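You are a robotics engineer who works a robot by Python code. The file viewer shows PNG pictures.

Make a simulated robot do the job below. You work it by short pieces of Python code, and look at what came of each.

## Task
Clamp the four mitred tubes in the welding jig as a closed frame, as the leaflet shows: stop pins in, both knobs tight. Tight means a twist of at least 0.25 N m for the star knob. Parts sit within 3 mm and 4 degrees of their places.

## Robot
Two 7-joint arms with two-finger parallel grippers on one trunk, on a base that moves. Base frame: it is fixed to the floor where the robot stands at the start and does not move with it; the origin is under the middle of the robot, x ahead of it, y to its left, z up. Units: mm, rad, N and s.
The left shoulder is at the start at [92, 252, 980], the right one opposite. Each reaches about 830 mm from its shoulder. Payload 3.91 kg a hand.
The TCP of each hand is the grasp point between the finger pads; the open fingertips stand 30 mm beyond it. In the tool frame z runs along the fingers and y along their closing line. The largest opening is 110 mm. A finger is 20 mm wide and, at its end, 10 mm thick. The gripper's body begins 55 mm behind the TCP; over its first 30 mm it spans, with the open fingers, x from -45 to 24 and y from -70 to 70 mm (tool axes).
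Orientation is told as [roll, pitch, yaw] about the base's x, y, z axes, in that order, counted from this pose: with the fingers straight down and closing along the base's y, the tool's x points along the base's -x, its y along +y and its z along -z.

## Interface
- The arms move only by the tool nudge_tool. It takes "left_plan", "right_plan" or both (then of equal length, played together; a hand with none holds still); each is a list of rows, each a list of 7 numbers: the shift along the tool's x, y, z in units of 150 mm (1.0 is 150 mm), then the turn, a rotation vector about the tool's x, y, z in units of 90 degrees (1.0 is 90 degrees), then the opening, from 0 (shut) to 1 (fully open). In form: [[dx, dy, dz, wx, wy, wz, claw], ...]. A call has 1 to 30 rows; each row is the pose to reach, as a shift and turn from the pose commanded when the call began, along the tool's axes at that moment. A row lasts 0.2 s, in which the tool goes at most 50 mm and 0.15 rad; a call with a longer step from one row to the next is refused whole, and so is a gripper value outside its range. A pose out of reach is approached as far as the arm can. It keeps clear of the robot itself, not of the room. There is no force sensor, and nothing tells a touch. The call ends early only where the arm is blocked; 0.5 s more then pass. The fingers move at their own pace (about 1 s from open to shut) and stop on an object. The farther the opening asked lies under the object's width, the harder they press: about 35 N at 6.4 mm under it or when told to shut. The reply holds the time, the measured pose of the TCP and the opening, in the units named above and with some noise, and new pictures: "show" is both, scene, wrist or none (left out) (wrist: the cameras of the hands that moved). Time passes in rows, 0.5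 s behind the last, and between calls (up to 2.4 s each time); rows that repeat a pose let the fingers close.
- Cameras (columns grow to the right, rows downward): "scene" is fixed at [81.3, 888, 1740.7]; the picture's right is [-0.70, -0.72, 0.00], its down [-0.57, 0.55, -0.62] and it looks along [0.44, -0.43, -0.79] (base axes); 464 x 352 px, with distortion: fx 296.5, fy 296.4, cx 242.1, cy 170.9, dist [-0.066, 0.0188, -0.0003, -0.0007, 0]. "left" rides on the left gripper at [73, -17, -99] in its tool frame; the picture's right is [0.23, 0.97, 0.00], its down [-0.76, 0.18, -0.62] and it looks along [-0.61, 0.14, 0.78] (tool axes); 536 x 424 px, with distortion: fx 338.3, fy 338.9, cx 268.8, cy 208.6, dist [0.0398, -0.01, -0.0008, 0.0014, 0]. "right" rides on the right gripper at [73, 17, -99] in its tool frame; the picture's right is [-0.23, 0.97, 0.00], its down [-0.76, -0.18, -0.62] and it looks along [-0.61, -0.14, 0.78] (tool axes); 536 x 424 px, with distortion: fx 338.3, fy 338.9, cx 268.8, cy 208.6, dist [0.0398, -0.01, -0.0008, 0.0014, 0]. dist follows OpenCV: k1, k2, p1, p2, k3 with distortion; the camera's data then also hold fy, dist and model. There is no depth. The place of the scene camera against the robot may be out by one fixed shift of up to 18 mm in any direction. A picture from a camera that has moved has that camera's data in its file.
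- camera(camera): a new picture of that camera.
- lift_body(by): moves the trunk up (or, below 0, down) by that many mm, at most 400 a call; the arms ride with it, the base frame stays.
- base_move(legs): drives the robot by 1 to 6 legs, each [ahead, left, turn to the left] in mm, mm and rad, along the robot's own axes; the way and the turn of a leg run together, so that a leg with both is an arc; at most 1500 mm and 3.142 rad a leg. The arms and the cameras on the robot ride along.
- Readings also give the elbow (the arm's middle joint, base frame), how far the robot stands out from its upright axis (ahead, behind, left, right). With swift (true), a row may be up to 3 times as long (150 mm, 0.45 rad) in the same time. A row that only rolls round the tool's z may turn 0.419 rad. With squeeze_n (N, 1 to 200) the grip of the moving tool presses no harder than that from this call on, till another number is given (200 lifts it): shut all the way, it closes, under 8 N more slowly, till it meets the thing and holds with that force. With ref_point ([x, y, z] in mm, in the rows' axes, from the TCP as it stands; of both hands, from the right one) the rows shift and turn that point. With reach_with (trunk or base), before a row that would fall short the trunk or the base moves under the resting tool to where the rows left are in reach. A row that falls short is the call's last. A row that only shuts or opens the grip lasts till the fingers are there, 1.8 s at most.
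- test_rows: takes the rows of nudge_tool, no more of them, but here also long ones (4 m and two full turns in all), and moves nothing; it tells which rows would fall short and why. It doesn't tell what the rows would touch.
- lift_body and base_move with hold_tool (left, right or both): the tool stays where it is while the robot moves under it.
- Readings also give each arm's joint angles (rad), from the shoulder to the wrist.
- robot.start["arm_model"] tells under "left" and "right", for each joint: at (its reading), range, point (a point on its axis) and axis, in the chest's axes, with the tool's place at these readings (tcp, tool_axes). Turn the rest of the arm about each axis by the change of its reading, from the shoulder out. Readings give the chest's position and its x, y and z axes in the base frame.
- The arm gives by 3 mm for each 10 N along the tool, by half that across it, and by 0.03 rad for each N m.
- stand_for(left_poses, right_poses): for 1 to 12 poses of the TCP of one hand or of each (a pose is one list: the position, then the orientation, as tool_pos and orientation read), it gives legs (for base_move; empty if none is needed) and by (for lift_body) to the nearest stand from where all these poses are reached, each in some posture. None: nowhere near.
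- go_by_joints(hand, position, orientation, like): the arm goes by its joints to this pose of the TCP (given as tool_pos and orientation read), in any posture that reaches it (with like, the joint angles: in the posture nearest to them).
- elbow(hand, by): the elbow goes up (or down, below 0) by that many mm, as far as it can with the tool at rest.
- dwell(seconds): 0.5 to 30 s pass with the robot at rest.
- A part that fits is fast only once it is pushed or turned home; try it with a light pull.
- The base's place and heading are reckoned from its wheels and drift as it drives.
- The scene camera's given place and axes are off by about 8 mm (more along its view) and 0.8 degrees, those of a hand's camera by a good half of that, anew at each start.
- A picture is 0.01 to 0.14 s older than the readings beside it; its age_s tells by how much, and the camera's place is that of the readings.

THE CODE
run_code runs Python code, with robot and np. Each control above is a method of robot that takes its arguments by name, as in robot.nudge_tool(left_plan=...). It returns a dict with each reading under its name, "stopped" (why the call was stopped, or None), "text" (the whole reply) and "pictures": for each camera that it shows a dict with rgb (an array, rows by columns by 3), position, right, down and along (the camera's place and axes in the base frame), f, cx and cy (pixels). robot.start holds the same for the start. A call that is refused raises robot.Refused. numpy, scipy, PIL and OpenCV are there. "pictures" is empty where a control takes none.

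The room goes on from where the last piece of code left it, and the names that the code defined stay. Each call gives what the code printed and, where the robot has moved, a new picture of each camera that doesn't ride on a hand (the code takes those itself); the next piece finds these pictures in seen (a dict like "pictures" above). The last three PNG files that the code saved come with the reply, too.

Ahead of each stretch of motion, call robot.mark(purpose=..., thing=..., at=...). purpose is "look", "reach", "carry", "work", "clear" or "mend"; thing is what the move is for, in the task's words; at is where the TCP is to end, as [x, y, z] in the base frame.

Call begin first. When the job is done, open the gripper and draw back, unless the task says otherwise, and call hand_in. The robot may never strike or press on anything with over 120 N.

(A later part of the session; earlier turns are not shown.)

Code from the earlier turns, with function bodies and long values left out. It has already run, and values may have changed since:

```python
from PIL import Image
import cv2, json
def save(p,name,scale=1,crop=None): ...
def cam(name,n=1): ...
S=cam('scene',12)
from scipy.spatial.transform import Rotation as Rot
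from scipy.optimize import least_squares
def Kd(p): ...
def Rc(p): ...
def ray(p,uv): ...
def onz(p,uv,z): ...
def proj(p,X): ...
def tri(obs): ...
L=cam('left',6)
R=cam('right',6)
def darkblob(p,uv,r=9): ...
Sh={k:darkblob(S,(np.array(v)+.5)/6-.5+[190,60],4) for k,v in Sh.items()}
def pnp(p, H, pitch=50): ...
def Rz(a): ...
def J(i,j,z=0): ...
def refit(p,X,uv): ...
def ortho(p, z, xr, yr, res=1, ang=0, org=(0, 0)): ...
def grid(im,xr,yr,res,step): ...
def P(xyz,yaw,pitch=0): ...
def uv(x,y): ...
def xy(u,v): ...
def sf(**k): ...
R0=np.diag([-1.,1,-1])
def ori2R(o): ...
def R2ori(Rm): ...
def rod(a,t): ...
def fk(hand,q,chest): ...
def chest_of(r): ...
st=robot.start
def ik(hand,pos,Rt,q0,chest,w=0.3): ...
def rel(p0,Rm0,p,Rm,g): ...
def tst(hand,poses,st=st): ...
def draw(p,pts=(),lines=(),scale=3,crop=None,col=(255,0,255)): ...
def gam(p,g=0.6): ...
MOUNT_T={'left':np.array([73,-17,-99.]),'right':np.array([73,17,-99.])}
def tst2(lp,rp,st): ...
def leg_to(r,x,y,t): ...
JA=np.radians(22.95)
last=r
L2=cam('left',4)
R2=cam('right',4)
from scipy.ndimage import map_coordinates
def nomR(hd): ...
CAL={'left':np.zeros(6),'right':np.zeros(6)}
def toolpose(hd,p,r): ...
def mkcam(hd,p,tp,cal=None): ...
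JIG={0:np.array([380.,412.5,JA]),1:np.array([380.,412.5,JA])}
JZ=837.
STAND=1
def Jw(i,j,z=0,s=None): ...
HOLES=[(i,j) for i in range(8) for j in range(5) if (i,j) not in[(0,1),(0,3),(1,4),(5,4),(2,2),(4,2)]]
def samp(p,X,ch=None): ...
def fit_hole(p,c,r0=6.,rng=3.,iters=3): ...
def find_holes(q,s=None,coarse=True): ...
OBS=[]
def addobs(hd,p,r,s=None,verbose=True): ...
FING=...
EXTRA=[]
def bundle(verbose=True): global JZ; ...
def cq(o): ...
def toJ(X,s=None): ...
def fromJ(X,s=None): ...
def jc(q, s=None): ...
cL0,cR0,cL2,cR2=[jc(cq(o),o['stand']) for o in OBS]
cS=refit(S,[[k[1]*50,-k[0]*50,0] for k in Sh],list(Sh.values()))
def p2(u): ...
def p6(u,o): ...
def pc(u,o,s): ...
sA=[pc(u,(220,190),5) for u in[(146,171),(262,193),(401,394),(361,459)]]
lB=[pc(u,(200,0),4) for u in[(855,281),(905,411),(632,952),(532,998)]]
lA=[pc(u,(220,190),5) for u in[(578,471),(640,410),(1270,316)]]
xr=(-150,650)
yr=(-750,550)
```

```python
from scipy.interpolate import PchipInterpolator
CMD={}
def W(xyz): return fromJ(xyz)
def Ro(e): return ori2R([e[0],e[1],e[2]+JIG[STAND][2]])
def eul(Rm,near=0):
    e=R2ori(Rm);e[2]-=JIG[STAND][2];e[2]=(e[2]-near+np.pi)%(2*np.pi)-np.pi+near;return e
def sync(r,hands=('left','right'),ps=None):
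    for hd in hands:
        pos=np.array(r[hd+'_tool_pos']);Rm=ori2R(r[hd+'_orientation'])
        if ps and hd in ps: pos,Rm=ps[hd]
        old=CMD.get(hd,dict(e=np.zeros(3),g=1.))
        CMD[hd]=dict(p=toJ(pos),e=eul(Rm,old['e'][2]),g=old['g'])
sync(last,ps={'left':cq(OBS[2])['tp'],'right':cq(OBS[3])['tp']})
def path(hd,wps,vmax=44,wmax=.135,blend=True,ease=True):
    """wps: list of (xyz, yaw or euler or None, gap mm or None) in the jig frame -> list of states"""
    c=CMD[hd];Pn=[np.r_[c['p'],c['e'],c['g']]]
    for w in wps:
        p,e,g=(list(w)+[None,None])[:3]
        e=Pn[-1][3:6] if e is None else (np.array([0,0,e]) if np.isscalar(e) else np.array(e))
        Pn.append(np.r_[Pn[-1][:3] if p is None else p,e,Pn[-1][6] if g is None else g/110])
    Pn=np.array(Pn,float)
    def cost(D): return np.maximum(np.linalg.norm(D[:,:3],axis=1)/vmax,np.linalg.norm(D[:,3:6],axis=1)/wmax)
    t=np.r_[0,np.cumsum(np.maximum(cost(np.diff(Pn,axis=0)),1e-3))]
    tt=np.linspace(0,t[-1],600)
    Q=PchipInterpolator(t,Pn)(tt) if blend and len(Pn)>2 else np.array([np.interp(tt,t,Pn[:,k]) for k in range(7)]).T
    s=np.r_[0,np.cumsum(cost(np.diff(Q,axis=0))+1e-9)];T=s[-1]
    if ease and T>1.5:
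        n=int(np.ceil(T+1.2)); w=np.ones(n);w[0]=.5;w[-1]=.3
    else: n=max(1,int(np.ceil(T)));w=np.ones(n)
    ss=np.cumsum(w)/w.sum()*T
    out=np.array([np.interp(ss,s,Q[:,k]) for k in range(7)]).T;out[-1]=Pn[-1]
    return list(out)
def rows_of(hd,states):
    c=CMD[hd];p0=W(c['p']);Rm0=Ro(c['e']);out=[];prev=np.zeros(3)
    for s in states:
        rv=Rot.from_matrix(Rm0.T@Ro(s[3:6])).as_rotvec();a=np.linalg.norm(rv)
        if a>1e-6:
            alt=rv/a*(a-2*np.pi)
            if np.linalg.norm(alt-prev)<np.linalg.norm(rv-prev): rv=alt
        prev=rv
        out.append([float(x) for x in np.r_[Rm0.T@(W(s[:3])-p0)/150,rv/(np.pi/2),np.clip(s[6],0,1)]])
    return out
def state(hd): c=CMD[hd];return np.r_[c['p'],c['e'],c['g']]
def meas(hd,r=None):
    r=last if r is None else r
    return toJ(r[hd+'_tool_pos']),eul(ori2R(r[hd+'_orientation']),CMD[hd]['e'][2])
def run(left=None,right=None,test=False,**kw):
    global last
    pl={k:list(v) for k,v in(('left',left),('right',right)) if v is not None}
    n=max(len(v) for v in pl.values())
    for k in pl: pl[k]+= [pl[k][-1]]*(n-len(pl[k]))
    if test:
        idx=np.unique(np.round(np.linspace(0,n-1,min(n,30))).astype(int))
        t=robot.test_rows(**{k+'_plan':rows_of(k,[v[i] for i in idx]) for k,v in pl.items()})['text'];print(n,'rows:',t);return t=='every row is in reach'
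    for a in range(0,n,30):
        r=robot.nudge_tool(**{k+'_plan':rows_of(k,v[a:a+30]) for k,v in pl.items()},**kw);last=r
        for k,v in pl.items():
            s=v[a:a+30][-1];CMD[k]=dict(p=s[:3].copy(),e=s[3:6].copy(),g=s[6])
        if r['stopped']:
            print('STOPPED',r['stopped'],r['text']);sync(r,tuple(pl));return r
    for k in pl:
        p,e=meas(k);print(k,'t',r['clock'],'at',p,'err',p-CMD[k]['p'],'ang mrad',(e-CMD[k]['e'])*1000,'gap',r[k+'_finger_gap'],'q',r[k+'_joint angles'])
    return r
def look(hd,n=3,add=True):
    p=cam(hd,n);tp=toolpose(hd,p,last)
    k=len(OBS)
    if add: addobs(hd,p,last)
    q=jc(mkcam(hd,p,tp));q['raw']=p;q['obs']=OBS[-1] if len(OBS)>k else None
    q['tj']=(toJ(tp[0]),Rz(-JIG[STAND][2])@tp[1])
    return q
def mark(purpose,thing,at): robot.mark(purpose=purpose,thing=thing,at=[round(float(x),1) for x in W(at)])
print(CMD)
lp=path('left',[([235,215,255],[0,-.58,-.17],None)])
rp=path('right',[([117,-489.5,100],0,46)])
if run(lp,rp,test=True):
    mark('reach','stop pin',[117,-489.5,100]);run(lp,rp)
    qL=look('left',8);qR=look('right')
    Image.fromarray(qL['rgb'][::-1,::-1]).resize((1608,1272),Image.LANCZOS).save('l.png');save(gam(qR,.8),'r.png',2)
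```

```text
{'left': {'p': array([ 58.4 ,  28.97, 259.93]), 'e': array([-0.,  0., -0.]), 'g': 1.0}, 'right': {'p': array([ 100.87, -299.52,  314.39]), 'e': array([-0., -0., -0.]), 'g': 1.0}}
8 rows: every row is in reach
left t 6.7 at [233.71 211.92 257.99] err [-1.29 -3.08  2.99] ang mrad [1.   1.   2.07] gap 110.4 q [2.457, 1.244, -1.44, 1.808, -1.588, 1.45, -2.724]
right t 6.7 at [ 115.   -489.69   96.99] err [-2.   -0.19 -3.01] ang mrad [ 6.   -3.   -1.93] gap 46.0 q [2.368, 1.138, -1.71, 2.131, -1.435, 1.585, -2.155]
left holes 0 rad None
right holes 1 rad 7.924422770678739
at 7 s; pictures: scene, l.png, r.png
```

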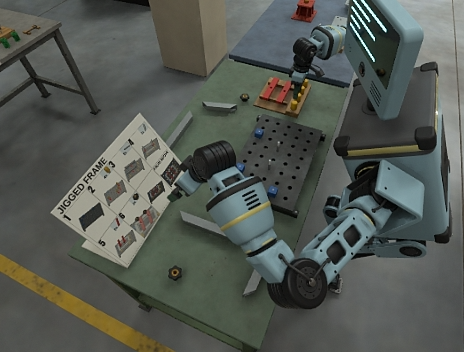

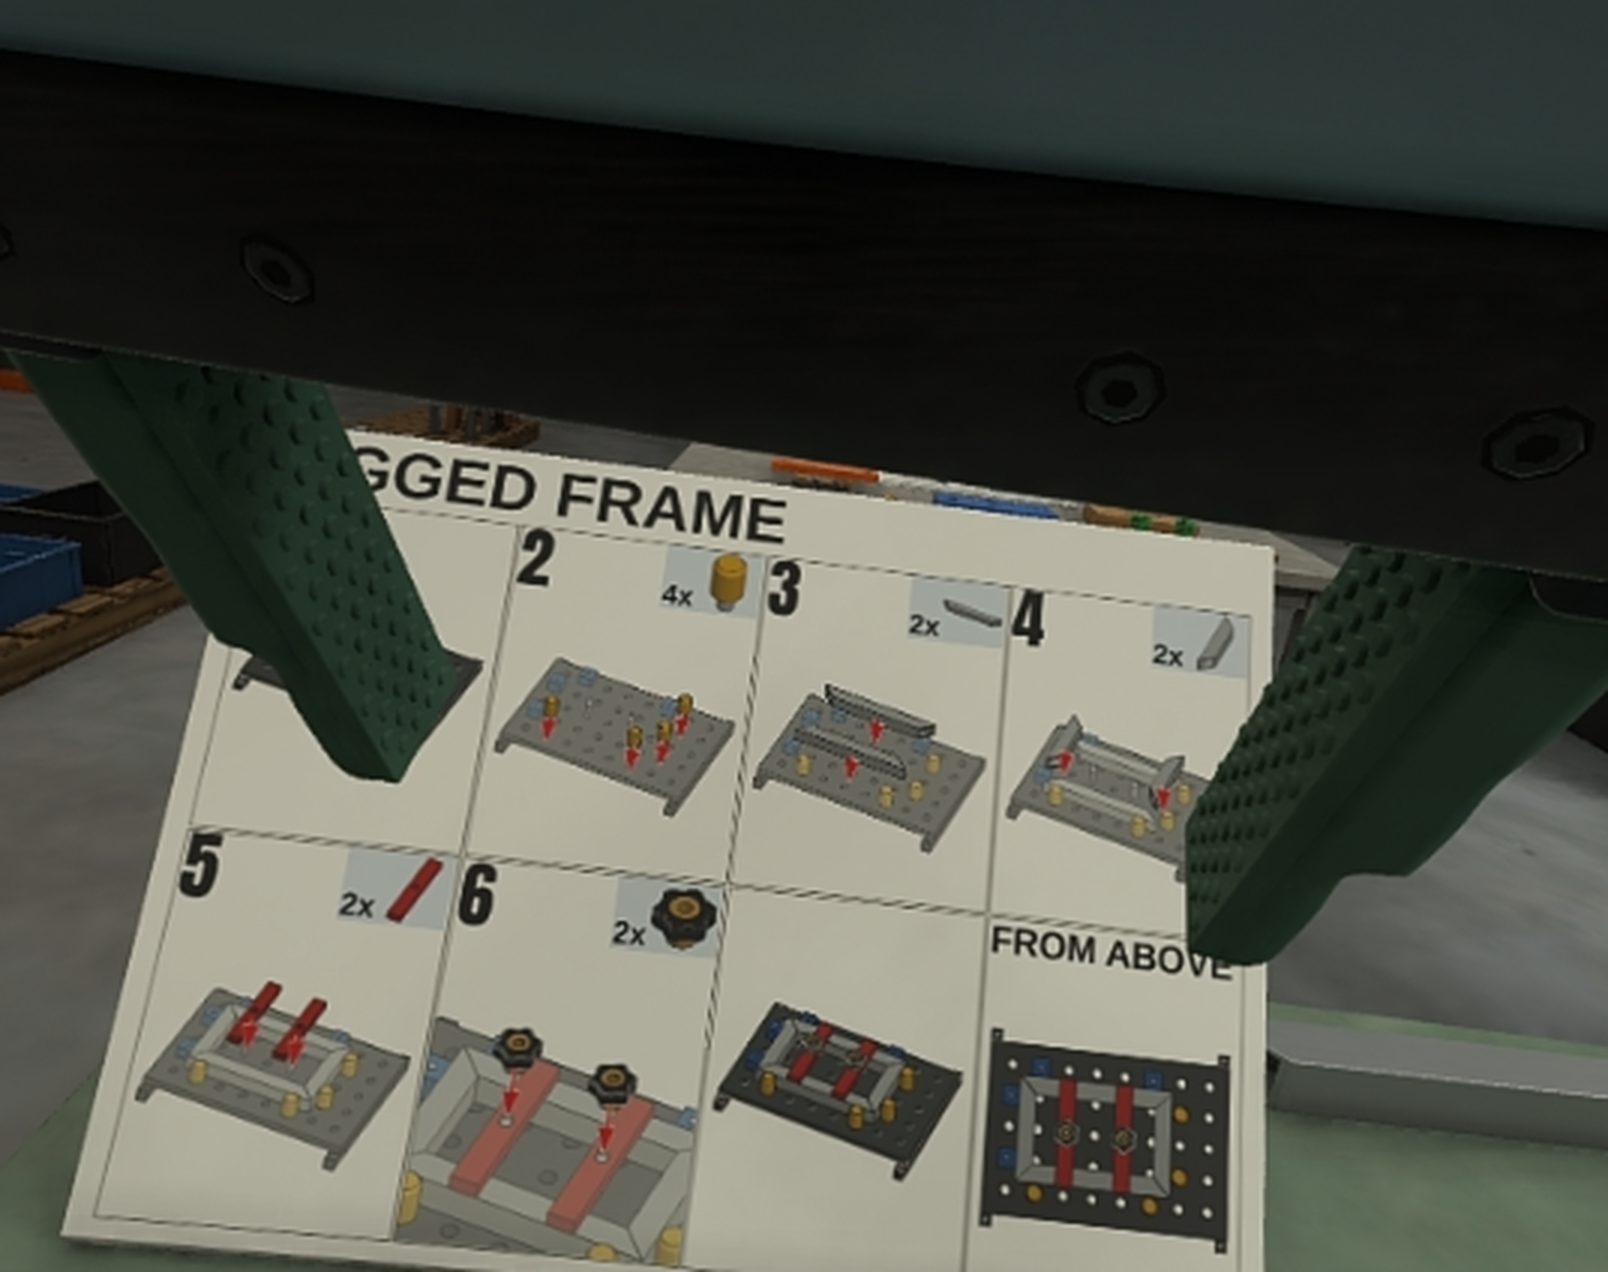

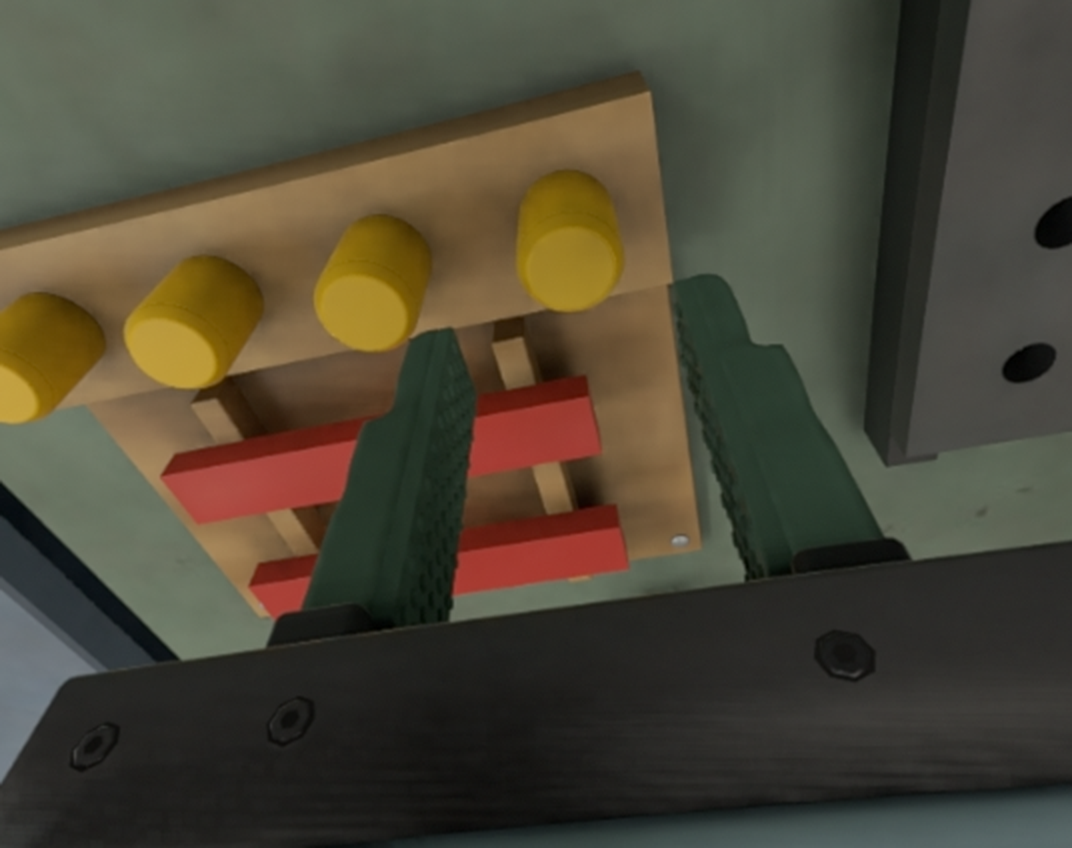

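```python
def camtp(hd,p):
    Ra=Rc(p)@nomR(hd).T; pa=p['position']-Ra@MOUNT_T[hd];return pa,Ra
for i in range(3):
    for hd in('left','right'):
        r_=robot.camera(camera=hd);p=r_['pictures'][hd];a,b=camtp(hd,p);print(hd,toJ(a),eul(b)*1000,r_.get('clock'),p['age_s'])
from scipy.spatial import ConvexHull
def hull_dist(hp,pts):
    eq=ConvexHull(hp).equations;return (pts@eq[:,:2].T+eq[:,2]).max(1)
def yellow(q):
    a=q['f32'];return (a[...,0]+a[...,1])/2/(a[...,2]+6)
def ychan(q):
    a=q['f32'];return ((a[...,0]+a[...,1])/2-a[...,2])/(a.sum(2)/3+5)
AN=np.linspace(0,2*np.pi,72,endpoint=False);CIR=np.c_[np.cos(AN),np.sin(AN),0*AN]
def revolve(c,prof,Rm=np.eye(3)): return np.concatenate([np.array(c)+(CIR*r+[0,0,z])@Rm.T for r,z in prof])
def edge_pts(q,hp,ch,rng=5,minc=.25,sign=1,step=3):
    hv=hp[ConvexHull(hp).vertices];hv=np.r_[hv,hv[:1]];s=np.r_[0,np.cumsum(np.linalg.norm(np.diff(hv,axis=0),axis=1))]
    ss=np.arange(0,s[-1],step);Pt=np.c_[np.interp(ss,s,hv[:,0]),np.interp(ss,s,hv[:,1])]
    T=np.roll(Pt,-1,0)-np.roll(Pt,1,0);N=np.c_[T[:,1],-T[:,0]];N/=np.linalg.norm(N,axis=1)[:,None]
    ds=np.arange(-rng,rng+.01,.25);out=[]
    for a,n in zip(Pt,N):
        u=a+ds[:,None]*n;v=sign*map_coordinates(ch,[u[:,1],u[:,0]],order=1,cval=np.nan)
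        if np.isnan(v).any():continue
        g=-(v[4:]-v[:-4]);k=g.argmax()
        if k<3 or k>len(g)-4 or v[max(k-6,0)]-v[min(k+10,len(v)-1)]<minc: continue
        lo,hi=max(k-5,0),min(k+6,len(g));w=np.clip(g[lo:hi]-.4*g[k],0,None)
        out.append(a+n*(w@ds[2:-2][lo:hi])/w.sum())
    return np.array(out).reshape(-1,2)
def chroma(q):
    a=q['f32'];return a[...,1]*.6+a[...,0]*.4-1.6*a[...,2]
def pinprof(R_,H_,c_): return [(R_-c_*.6,0),(R_,-c_),(R_,-H_)]
PINS=np.array([[117.3,-489.3-60*k] for k in range(4)])
views=[cR0,cR2,qR];x=np.r_[PINS.ravel(),23.5,15,38,3.]
for it,rng in enumerate((7,4,3)):
    E=[]
    for vi,q in enumerate(views):
        for k in range(4):
            hp=proj(q,revolve([*x[2*k:2*k+2],x[8]],pinprof(*x[9:12])))
            e=edge_pts(q,hp,chroma(q),rng,15)
            if len(e)>5:E.append((q,k,e))
    s=least_squares(lambda x:np.concatenate([hull_dist(proj(q,revolve([*x[2*k:2*k+2],x[8]],pinprof(*x[9:12]))),e) for q,k,e in E]),x,loss='soft_l1',f_scale=.4);x=s.x
    print(x,s.fun.std(),len(s.fun))
PINX=x.copy()
Image.fromarray(draw(gam(qR,.8),lines=[revolve([*x[2*k:2*k+2],x[8]],[pr]) for k in range(4) for pr in pinprof(*x[9:12])],scale=4,crop=(0,50,340,240))).save('r.png')
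```

```text
left [232.88 213.37 255.52] [  -1.1  -582.11 -167.92] None 0.102
right [ 114.37 -491.36   95.49] [ 4.2  -2.23 -2.85] None 0.103
left [232.88 213.37 255.52] [  -1.1  -582.11 -167.92] None 0.102
right [ 114.37 -491.36   95.49] [ 4.2  -2.23 -2.85] None 0.103
left [232.88 213.37 255.52] [  -1.1  -582.11 -167.92] None 0.102
right [ 114.37 -491.36   95.49] [ 4.2  -2.23 -2.85] None 0.103
[ 119.83 -489.47  119.91 -549.1   119.93 -608.93  119.94 -668.47   22.89   14.63   35.87    4.08] 0.5072895447313857 478
[ 119.8  -489.47  119.87 -549.09  119.93 -608.82  119.93 -668.42   22.79   14.59   35.76    3.77] 0.5290463307753295 477
[ 119.8  -489.47  119.88 -549.08  119.91 -608.77  119.92 -668.39   23.06   14.59   35.99    4.1 ] 0.4741948035833964 471
at 7 s; pictures: r.png
```

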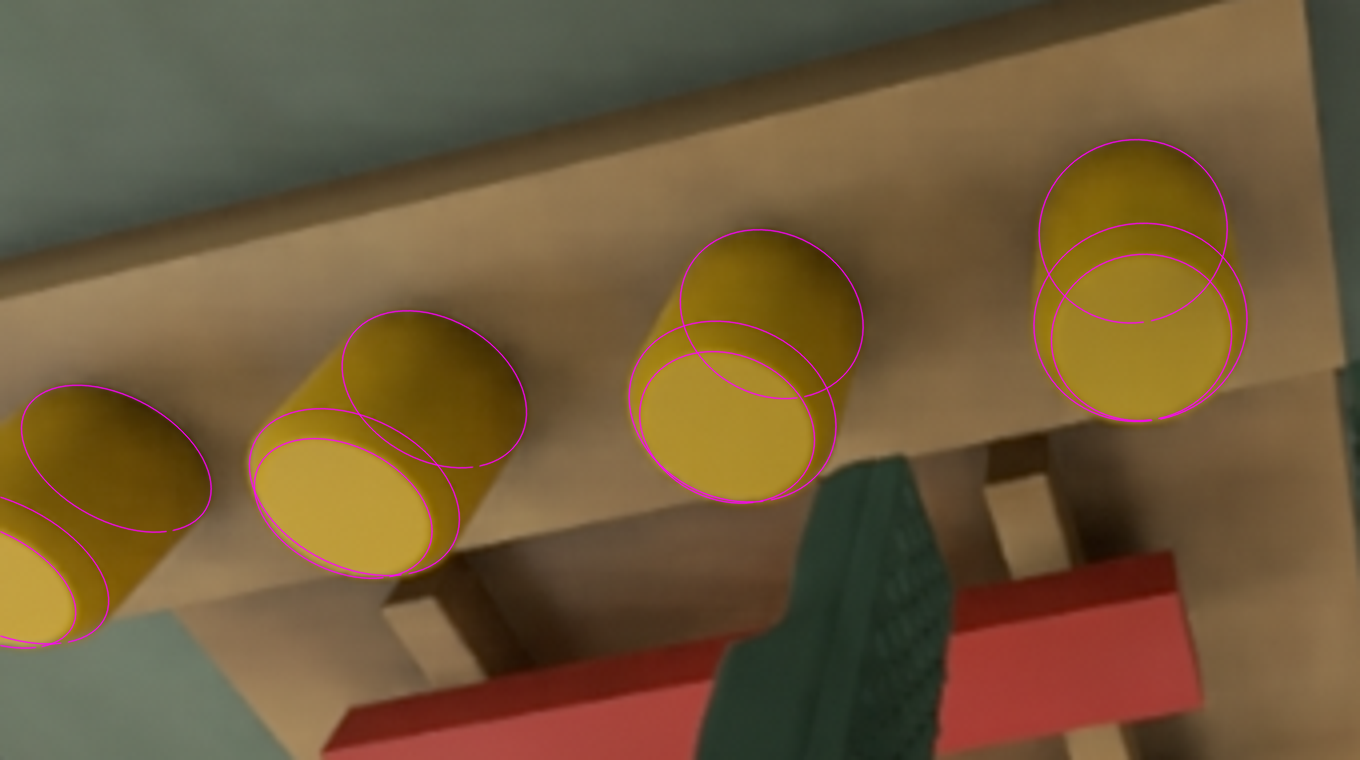

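```python
def resync(q):
    hd=q['hand'];sync(last,(hd,),{hd:q['tp']})
def grip(hd,gap,st_=None):
    s=(state(hd) if st_ is None else st_).copy();s[6]=gap/110;return [s]
resync(qR)
mark('reach','stop pin',[119.9,-489.5,24])
rp=path('right',[([119.9,-489.5,70],0,44),([119.9,-489.5,24],0,44)],vmax=35)
rp+=[rp[-1]]+grip('right',20,rp[-1])
run(right=rp)
q1=look('right');save(gam(q1,.8),'r.png',2)
print(q1['tj'][0])
```

```text
right t 8.4 at [ 121.61 -487.19   27.39] err [1.71 2.31 3.39] ang mrad [-3.    1.    3.07] gap 29.3 q [2.269, 1.11, -1.81, 2.117, -1.573, 1.45, -2.15]
right holes 0 rad None
[ 121.32 -487.5    26.88]
at 8 s; pictures: scene, r.png
```

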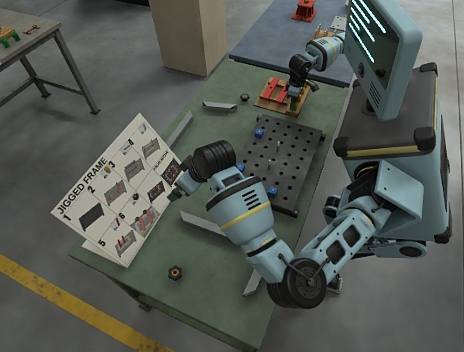

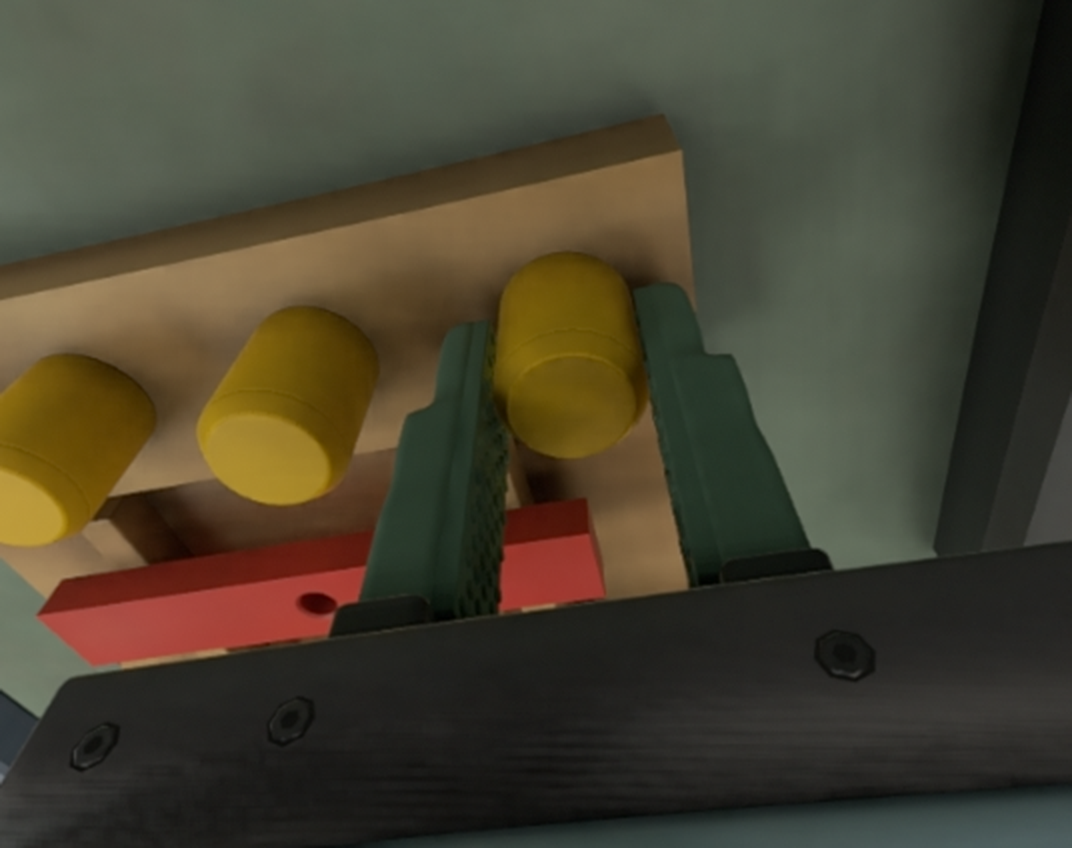

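```python
old=np.array([117,-489.5,100]);d=old-qR['tj'][0];print(d)
CMD['right']['p']=CMD['right']['p']+d; CMD['right']['e']=CMD['right']['e']-eul(qR['tp'][1])
print(CMD['right'])
def tcam(q):
    # camera in its tool frame, axes flipped so that z is up and x forward (like the jig frame at yaw 0)
    c=mkcam(q['hand'],q['raw'],(np.zeros(3),R0));return c
def fit_pin(q,c0,prof=None,free=(0,1,2),rngs=(7,4,3),verbose=False):
    prof=pinprof(*PINX[9:12]) if prof is None else prof
    c=np.array(c0,float);free=list(free);ch=chroma(q)
    def full(x): y=c.copy();y[free]=x;return y
    for rng in rngs:
        e=edge_pts(q,proj(q,revolve(c,prof)),ch,rng,15,step=2)
        s=least_squares(lambda x:hull_dist(proj(q,revolve(full(x),prof)),e),c[free],loss='soft_l1',f_scale=.4);c=full(s.x)
    if verbose: print('fit',c,'rms',s.fun.std().round(2),len(e))
    return c,e
for k in range(3): fit_pin(q1,[*PINX[2*k:2*k+2],23],verbose=True)
views=[cR0,cR2,qR,q1];x=np.r_[PINX,np.zeros(6)]
def vv(x,vi):
    q=views[vi]
    if vi<2: return q
    q=dict(q);q['position']=q['position']+x[12+3*(vi-2):][:3];return q
for it,rng in enumerate((7,4,3)):
    E=[]
    for vi in range(4):
        q=vv(x,vi)
        for k in range(4):
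            e=edge_pts(q,proj(q,revolve([*x[2*k:2*k+2],x[8]],pinprof(*x[9:12]))),chroma(q),rng,15)
            if len(e)>5:E.append((vi,k,e))
    s=least_squares(lambda x:np.r_[np.concatenate([hull_dist(proj(vv(x,vi),revolve([*x[2*k:2*k+2],x[8]],pinprof(*x[9:12]))),e) for vi,k,e in E]),x[12:15]/2*.5,x[15:]*3],x,loss='soft_l1',f_scale=.4);x=s.x
print(x,s.fun.std(),len(s.fun));PINX=x[:12]
t=tcam(q1);c,e=fit_pin(t,[-1.5,-2,-4],verbose=True)
im=draw(gam(t,.8),lines=[revolve(c,[pr]) for pr in pinprof(*PINX[9:12])],scale=6,crop=(200,100,380,260))
for u in e: cv2.circle(im,tuple(int(v) for v in (u+.5-[200,100])*6),2,(0,255,255),-1)
Image.fromarray(im).save('r.png')
```

```text
[2.31 1.03 3.76]
{'p': array([ 122.21, -488.47,   27.76]), 'e': array([-0.01,  0.  ,  0.  ]), 'g': np.float64(0.18181818181818182)}
fit [ 119.8  -487.7    22.89] rms 0.6 127
fit [ 119.35 -548.19   23.27] rms 0.35 142
fit [ 119.48 -608.     22.77] rms 0.28 98
[ 120.   -489.9   119.86 -550.33  119.76 -610.04  119.83 -669.98   23.13   14.66   36.23    4.49   -0.66   -0.55    1.12    0.3    -2.03   -0.08] 0.4957689289515766 723
fit [-1.19 -0.14 -4.15] rms 0.59 127
at 8 s; pictures: r.png
```

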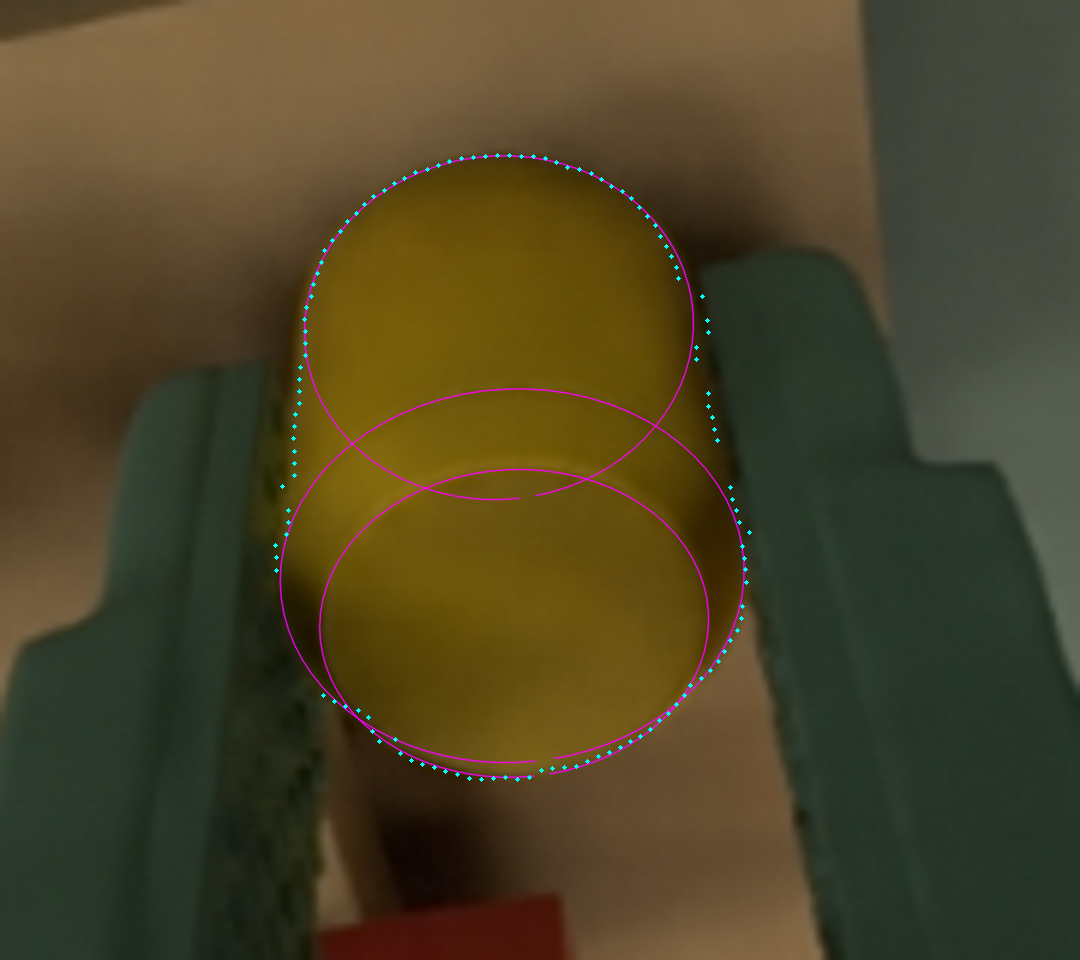

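```python
def hold(pl,n=1): return list(pl)+[pl[-1]]*n
def path(hd,wps,vmax=44,wmax=.135,blend=True,ease=True,start=None):
    Pn=[state(hd) if start is None else np.array(start)]
    for w in wps:
        p,e,g=(list(w)+[None,None])[:3]
        e=Pn[-1][3:6] if e is None else (np.array([0,0,e]) if np.isscalar(e) else np.array(e))
        Pn.append(np.r_[Pn[-1][:3] if p is None else p,e,Pn[-1][6] if g is None else g/110])
    Pn=np.array(Pn,float)
    def cost(D): return np.maximum(np.linalg.norm(D[:,:3],axis=1)/vmax,np.linalg.norm(D[:,3:6],axis=1)/wmax)
    t=np.r_[0,np.cumsum(np.maximum(cost(np.diff(Pn,axis=0)),1e-3))]
    tt=np.linspace(0,t[-1],600)
    Q=PchipInterpolator(t,Pn)(tt) if blend and len(Pn)>2 else np.array([np.interp(tt,t,Pn[:,k]) for k in range(7)]).T
    s=np.r_[0,np.cumsum(cost(np.diff(Q,axis=0))+1e-9)];T=s[-1]
    n=1
    while True:
        k=np.arange(n);w=np.minimum(1,np.minimum((k+1)*.4,np.array([.12,.35,.65,1])[np.minimum(n-1-k,3)])) if ease else np.ones(n)
        if w.sum()>=T:break
        n+=1
    ss=np.cumsum(w)/w.sum()*T
    out=np.array([np.interp(ss,s,Q[:,k]) for k in range(7)]).T;out[-1]=Pn[-1]
    return list(out)
INH=c.copy()
tgt=np.array([0,-50,0])-INH*[1,1,0]
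mark('carry','stop pin',tgt+[0,0,40])
rp=path('right',[([121.8,-489.2,62],0),([121.8,-489.2,72],0),([85,-380,115],0),([15,-110,110],0),(tgt+[0,0,74],0)])
if run(right=rp,test=True):
    run(right=rp)
    q2=look('right');print(q2['tj'][0]);save(gam(q2,.8),'r.png',2)
    t=tcam(q2);c,e=fit_pin(t,INH,verbose=True)
```

```text
15 rows: every row is in reach
right t 11.9 at [  3.35 -51.22  73.09] err [ 2.16 -1.36 -0.91] ang mrad [-2.    1.    2.07] gap 29.2 q [2.351, -0.195, -1.656, 1.728, -1.365, 1.412, -1.25]
right holes 8 rad 7.96159053774198
[  3.3  -50.7   73.29]
fit [-0.62 -0.27 -5.06] rms 0.45 119
at 12 s; pictures: scene, r.png
```

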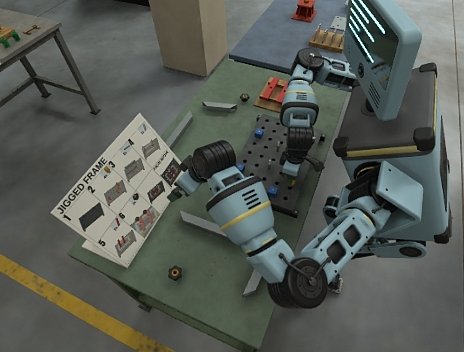

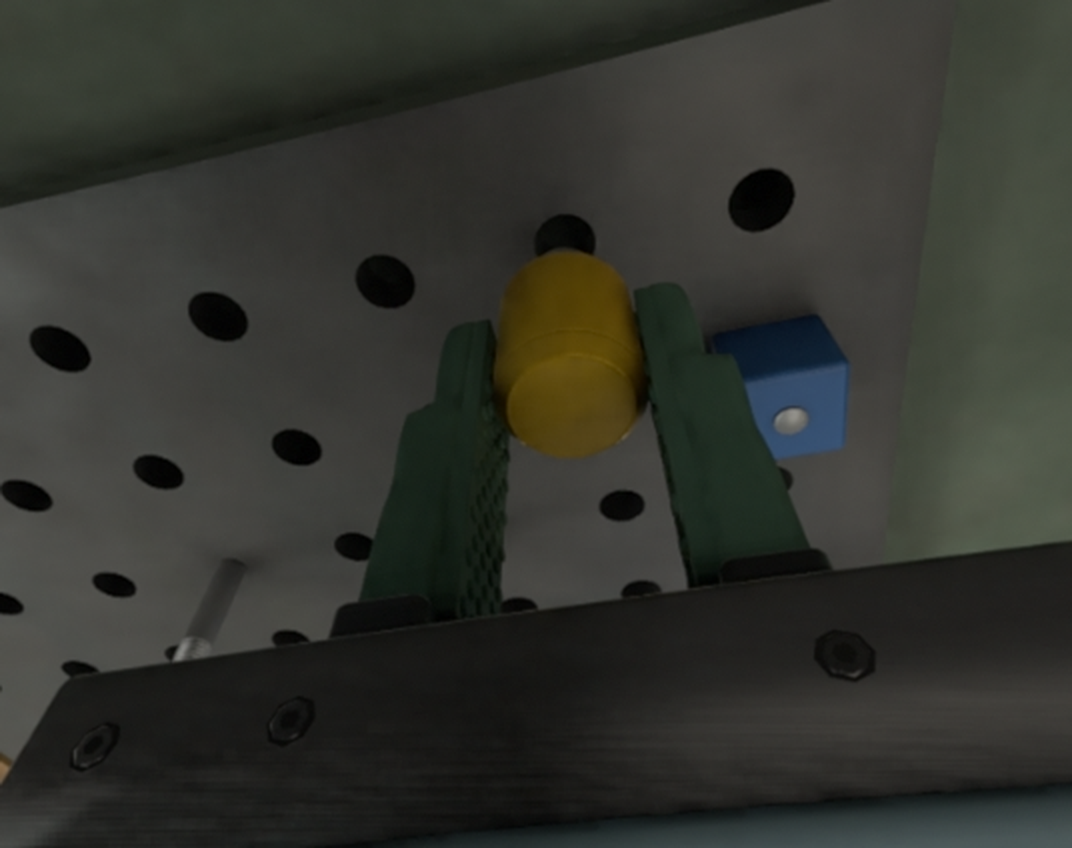

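```python
def vispose(q,verbose=True):
    """tool pose in the jig frame from the holes, with a weak prior on the readings"""
    o=q['obs'];hd=q['hand'];p0,Rm0=q['tj']
    X=np.array([[k[1]*50,-k[0]*50,0] for k in o['H']],float);U=np.array(list(o['H'].values()))
    def tp(d): return p0+d[:3],Rot.from_rotvec(d[3:]/1000).as_matrix()@Rm0
    s=least_squares(lambda d:np.r_[(proj(mkcam(hd,q['raw'],tp(d)),X)-U).ravel()/.15,d/[3,3,3,5,5,5]],np.zeros(6),loss='soft_l1');p,Rm=tp(s.x)
    v=mkcam(hd,q['raw'],(p,Rm));v['raw']=q['raw'];v['tj']=(p,Rm);v['obs']=o
    e=R2ori(Rm);e[2]=(e[2]-CMD[hd]['e'][2]+np.pi)%(2*np.pi)-np.pi+CMD[hd]['e'][2];v['e']=e
    if verbose: print('vis',p,'minus cmd',p-CMD[hd]['p'],(e-CMD[hd]['e'])*1000,'minus read',s.x,'n',len(X),'rms px',(s.fun[:-6].std()*.15).round(2))
    return v
v=vispose(q2)
bundle(3)
t=tcam(q2);c,e=fit_pin(t,[-1.2,0,-4.2],free=(0,1),verbose=True)
save(gam(q2,.6),'r.png',8,(230,85,340,175))
```

```text
vis [  2.9  -50.67  72.95] minus cmd [ 1.71 -0.81 -1.05] [-1.06  0.65  3.13] minus read [-0.4   0.04 -0.33  0.68  0.58  1.03] n 8 rms px 0.03
left 1 9 0.06 0.16 [ 0.26 -0.2   0.75 -0.68 -0.98 -0.24]
right 1 15 0.04 0.11 [-0.04  0.17 -0.04  0.37  0.01 -0.12]
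right 1 8 0.04 0.11 [-0.21  0.03 -0.17  0.04  0.29  0.39]
cal [-2.32 -1.3   1.44 -0.34 -1.56  1.97] [ 4.31 -5.03  4.11  4.77  3.41  0.64] 
sd [0.36 0.38 0.82 1.52 1.62 2.19 0.38 0.35 0.82 1.21 1.72 2.07 0.84] 
JZ 837.3560356425219 [29.4   9.17] {0: (array([382.34, 409.8 ]), np.float64(23.11)), 1: (array([383.5 , 409.42]), np.float64(23.11))}
fit [-1.2  -0.21 -4.2 ] rms 0.43 118
at 12 s; pictures: r.png
```

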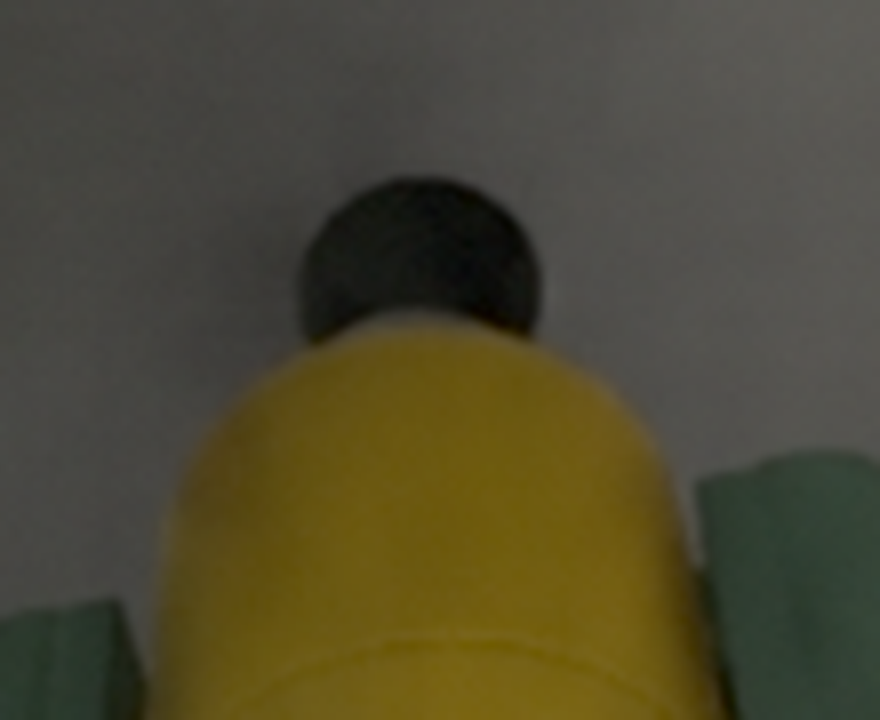

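```python
v=vispose(q2)
INH=np.array([-1.2,-.2,-4.2])
tgt=np.array([0,-50,0])-INH*[1,1,0]
off=v['tj'][0]-CMD['right']['p']
rp=path('right',[(tgt+[0,0,62]-off,0)],vmax=20)
run(right=rp)
q3=look('right');v=vispose(q3);print('pin-hole',v['tj'][0]+v['tj'][1]@R0@(INH+[0,0,-54])-[0,-50,0])
save(gam(q3,.6),'r.png',5,(190,85,390,245))
```

```text
vis [  2.9  -50.65  72.99] minus cmd [ 1.72 -0.79 -1.01] [-1.46  0.59  3.16] minus read [-0.4   0.06 -0.3   0.27  0.51  1.06] n 8 rms px 0.03
right t 12.7 at [  0.15 -49.33  62.44] err [ 0.66 -0.33 -0.57] ang mrad [-1.    1.    1.58] gap 29.2 q [2.337, -0.201, -1.674, 1.735, -1.384, 1.396, -1.239]
right holes 7 rad 7.88984693450145
vis [  0.45 -50.68  63.04] minus cmd [ 0.96 -1.67  0.02] [-1.66 -1.12  4.68] minus read [ 0.96 -1.13  0.63 -0.29 -1.62  2.39] n 7 rms px 0.03
pin-hole [-0.69 -0.98  4.83]
at 13 s; pictures: scene, r.png
```

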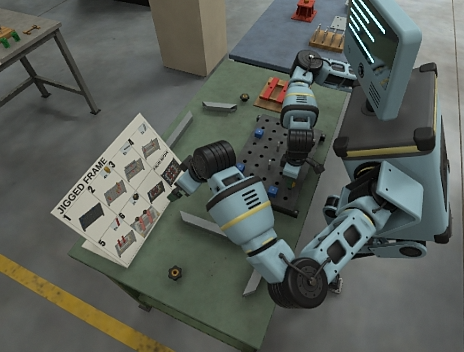

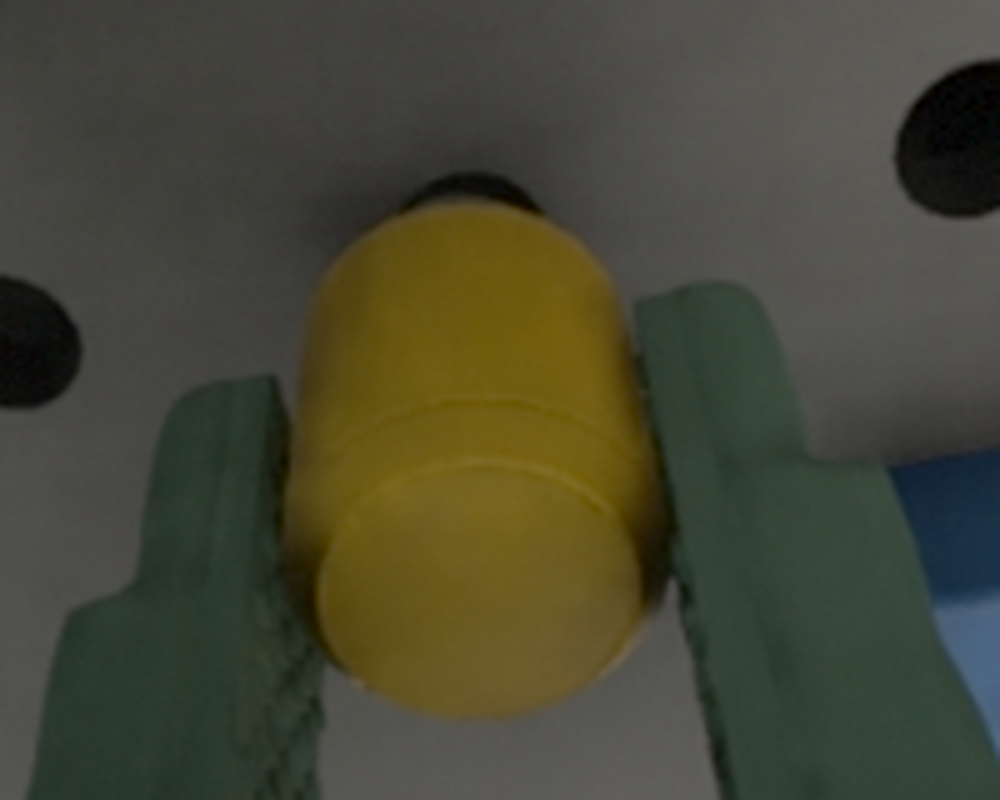

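```python
mark('work','stop pin',tgt+[0,0,40])
c0=CMD['right']['p']+[.5,.9,0]
rp=path('right',[([c0[0],c0[1],59],0),([c0[0],c0[1],38.0],0)],vmax=10)
run(right=rp)
q4=look('right');v=vispose(q4);c,e=fit_pin(v,[0,-50,36],verbose=True)
save(gam(q4,.6),'r.png',5,(190,85,390,245))
```

```text
right t 14.0 at [  1.37 -48.77  40.74] err [ 1.38 -0.66  2.74] ang mrad [ 1.   -2.    1.58] gap 29.2 q [2.302, -0.213, -1.714, 1.731, -1.424, 1.367, -1.23]
right holes 5 rad 7.9822251955180334
vis [  0.58 -49.36  40.82] minus cmd [ 0.59 -1.25  2.82] [-0.6  -2.52  2.16] minus read [ 0.   -0.71 -0.12 -0.27 -1.15  1.45] n 5 rms px 0.02
fit [ -0.34 -49.72  36.17] rms 0.51 102
at 14 s; pictures: scene, r.png
```

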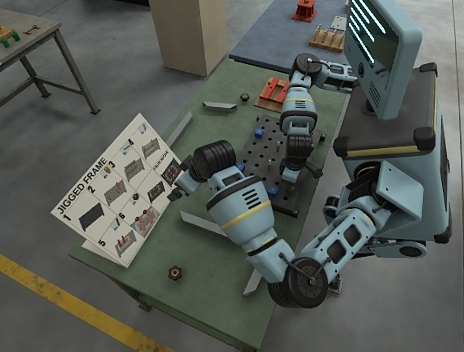

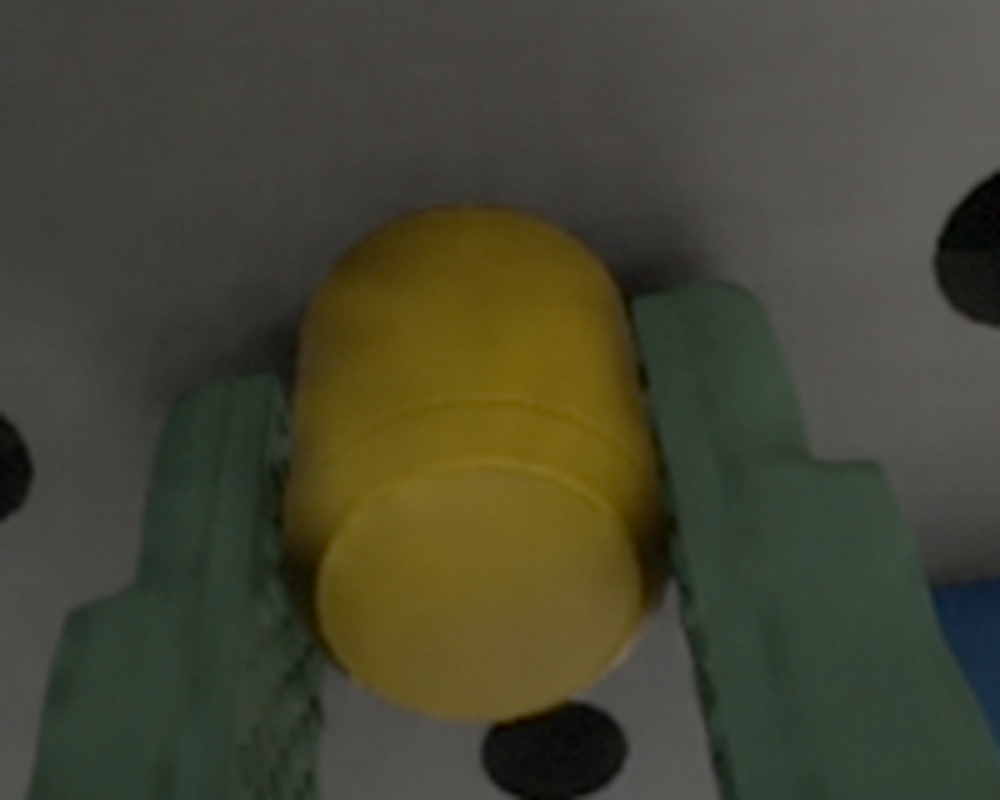

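```python
def next_pin(k,hole,via):
    c0=CMD['right']['p'].copy();py=-490-60*k
    mark('clear','stop pin',[c0[0],c0[1],85])
    rp=grip('right',44)
    rp+=path('right',[([c0[0],c0[1],80],0)],start=rp[-1],ease=False,vmax=25)
    n0=len(rp)
    rp+=path('right',[(via,0),([118,py+25,100],0),([120,py,66],0),([120,py,25.5],0)],start=rp[-1])
    rp=hold(rp)+grip('right',20,rp[-1])
    if not run(right=rp,test=True): return
    mark('reach','stop pin',[120,py,25.5])
    run(right=rp)
    q=look('right');t=tcam(q);d=q['tj'][0]
    c,e=fit_pin(t,[120-d[0],0,23.1-d[2]],verbose=True)
    c2,e=fit_pin(t,[120-d[0],0,23.1-d[2]],free=(0,1),verbose=True)
    save(gam(q,.8),'r1.png',2)
    return q,(c+c2)/2
def carry_pin(hole,INH,via):
    c0=CMD['right']['p'].copy();tgt=np.array([hole[1]*50,-hole[0]*50,0])-INH*[1,1,0]
    mark('carry','stop pin',tgt+[0,0,36.2-INH[2]])
    rp=path('right',[([c0[0],c0[1],55],0),([c0[0],c0[1],72],0),(via,0),(tgt+[0,0,82],0),(tgt+[0,0,36.2-INH[2]+25],0)])
    if not run(right=rp,test=True): return
    run(right=rp)
    q=look('right');v=vispose(q);c,e=fit_pin(tcam(q),INH,free=(0,1),verbose=True)
    d=v['tj'][0]+v['tj'][1]@R0@(c+[0,0,-54])-[hole[1]*50,-hole[0]*50,0];print('pin-hole',d)
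    save(gam(q,.6),'r.png',2)
    return d
q,INH=next_pin(1,(5,0),[25,-140,112])
```

```text
21 rows: every row is in reach
right t 18.9 at [ 119.33 -548.82   25.14] err [-0.67  1.18 -0.36] ang mrad [-1.   -2.    1.58] gap 29.5 q [2.149, 1.267, -1.669, 2.072, -1.6, 1.503, -2.342]
right holes 0 rad None
fit [-0.68  0.   -1.78] rms 0.64 136
fit [-0.73  0.03 -1.71] rms 0.7 138
at 19 s; pictures: scene, r1.png
```

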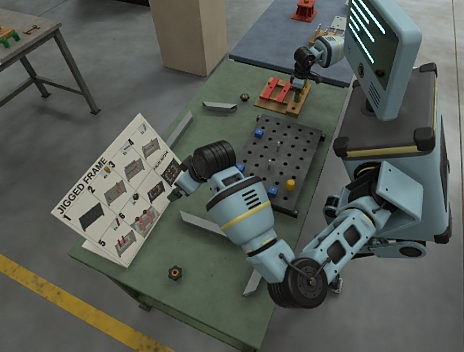

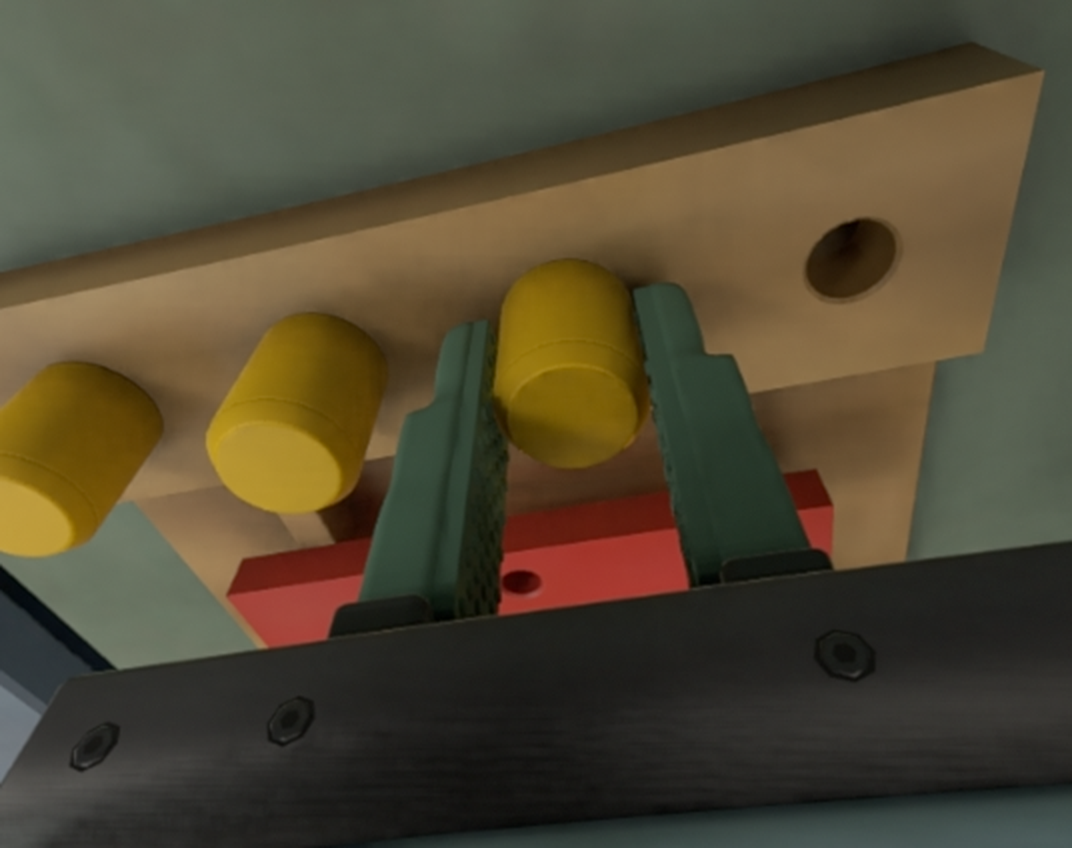

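```python
d=carry_pin((5,0),INH,[60,-400,102])
```

```text
12 rows: every row is in reach
right t 21.7 at [   1.19 -251.69   61.84] err [ 0.49 -1.67 -1.1 ] ang mrad [-1.   -2.    1.58] gap 29.5 q [2.25, 0.421, -1.625, 2.334, -1.489, 1.491, -1.241]
right holes 8 rad 7.9573818059948
vis [   0.73 -251.53   61.45] minus cmd [ 0.02 -1.52 -1.5 ] [-1.03 -1.04  1.91] minus read [ 0.05 -0.55  0.02 -0.02  0.21  0.85] n 8 rms px 0.02
fit [-0.63 -0.02 -1.75] rms 0.46 109
pin-hole [ 0.16 -1.62  5.7 ]
at 22 s; pictures: scene, r.png
```

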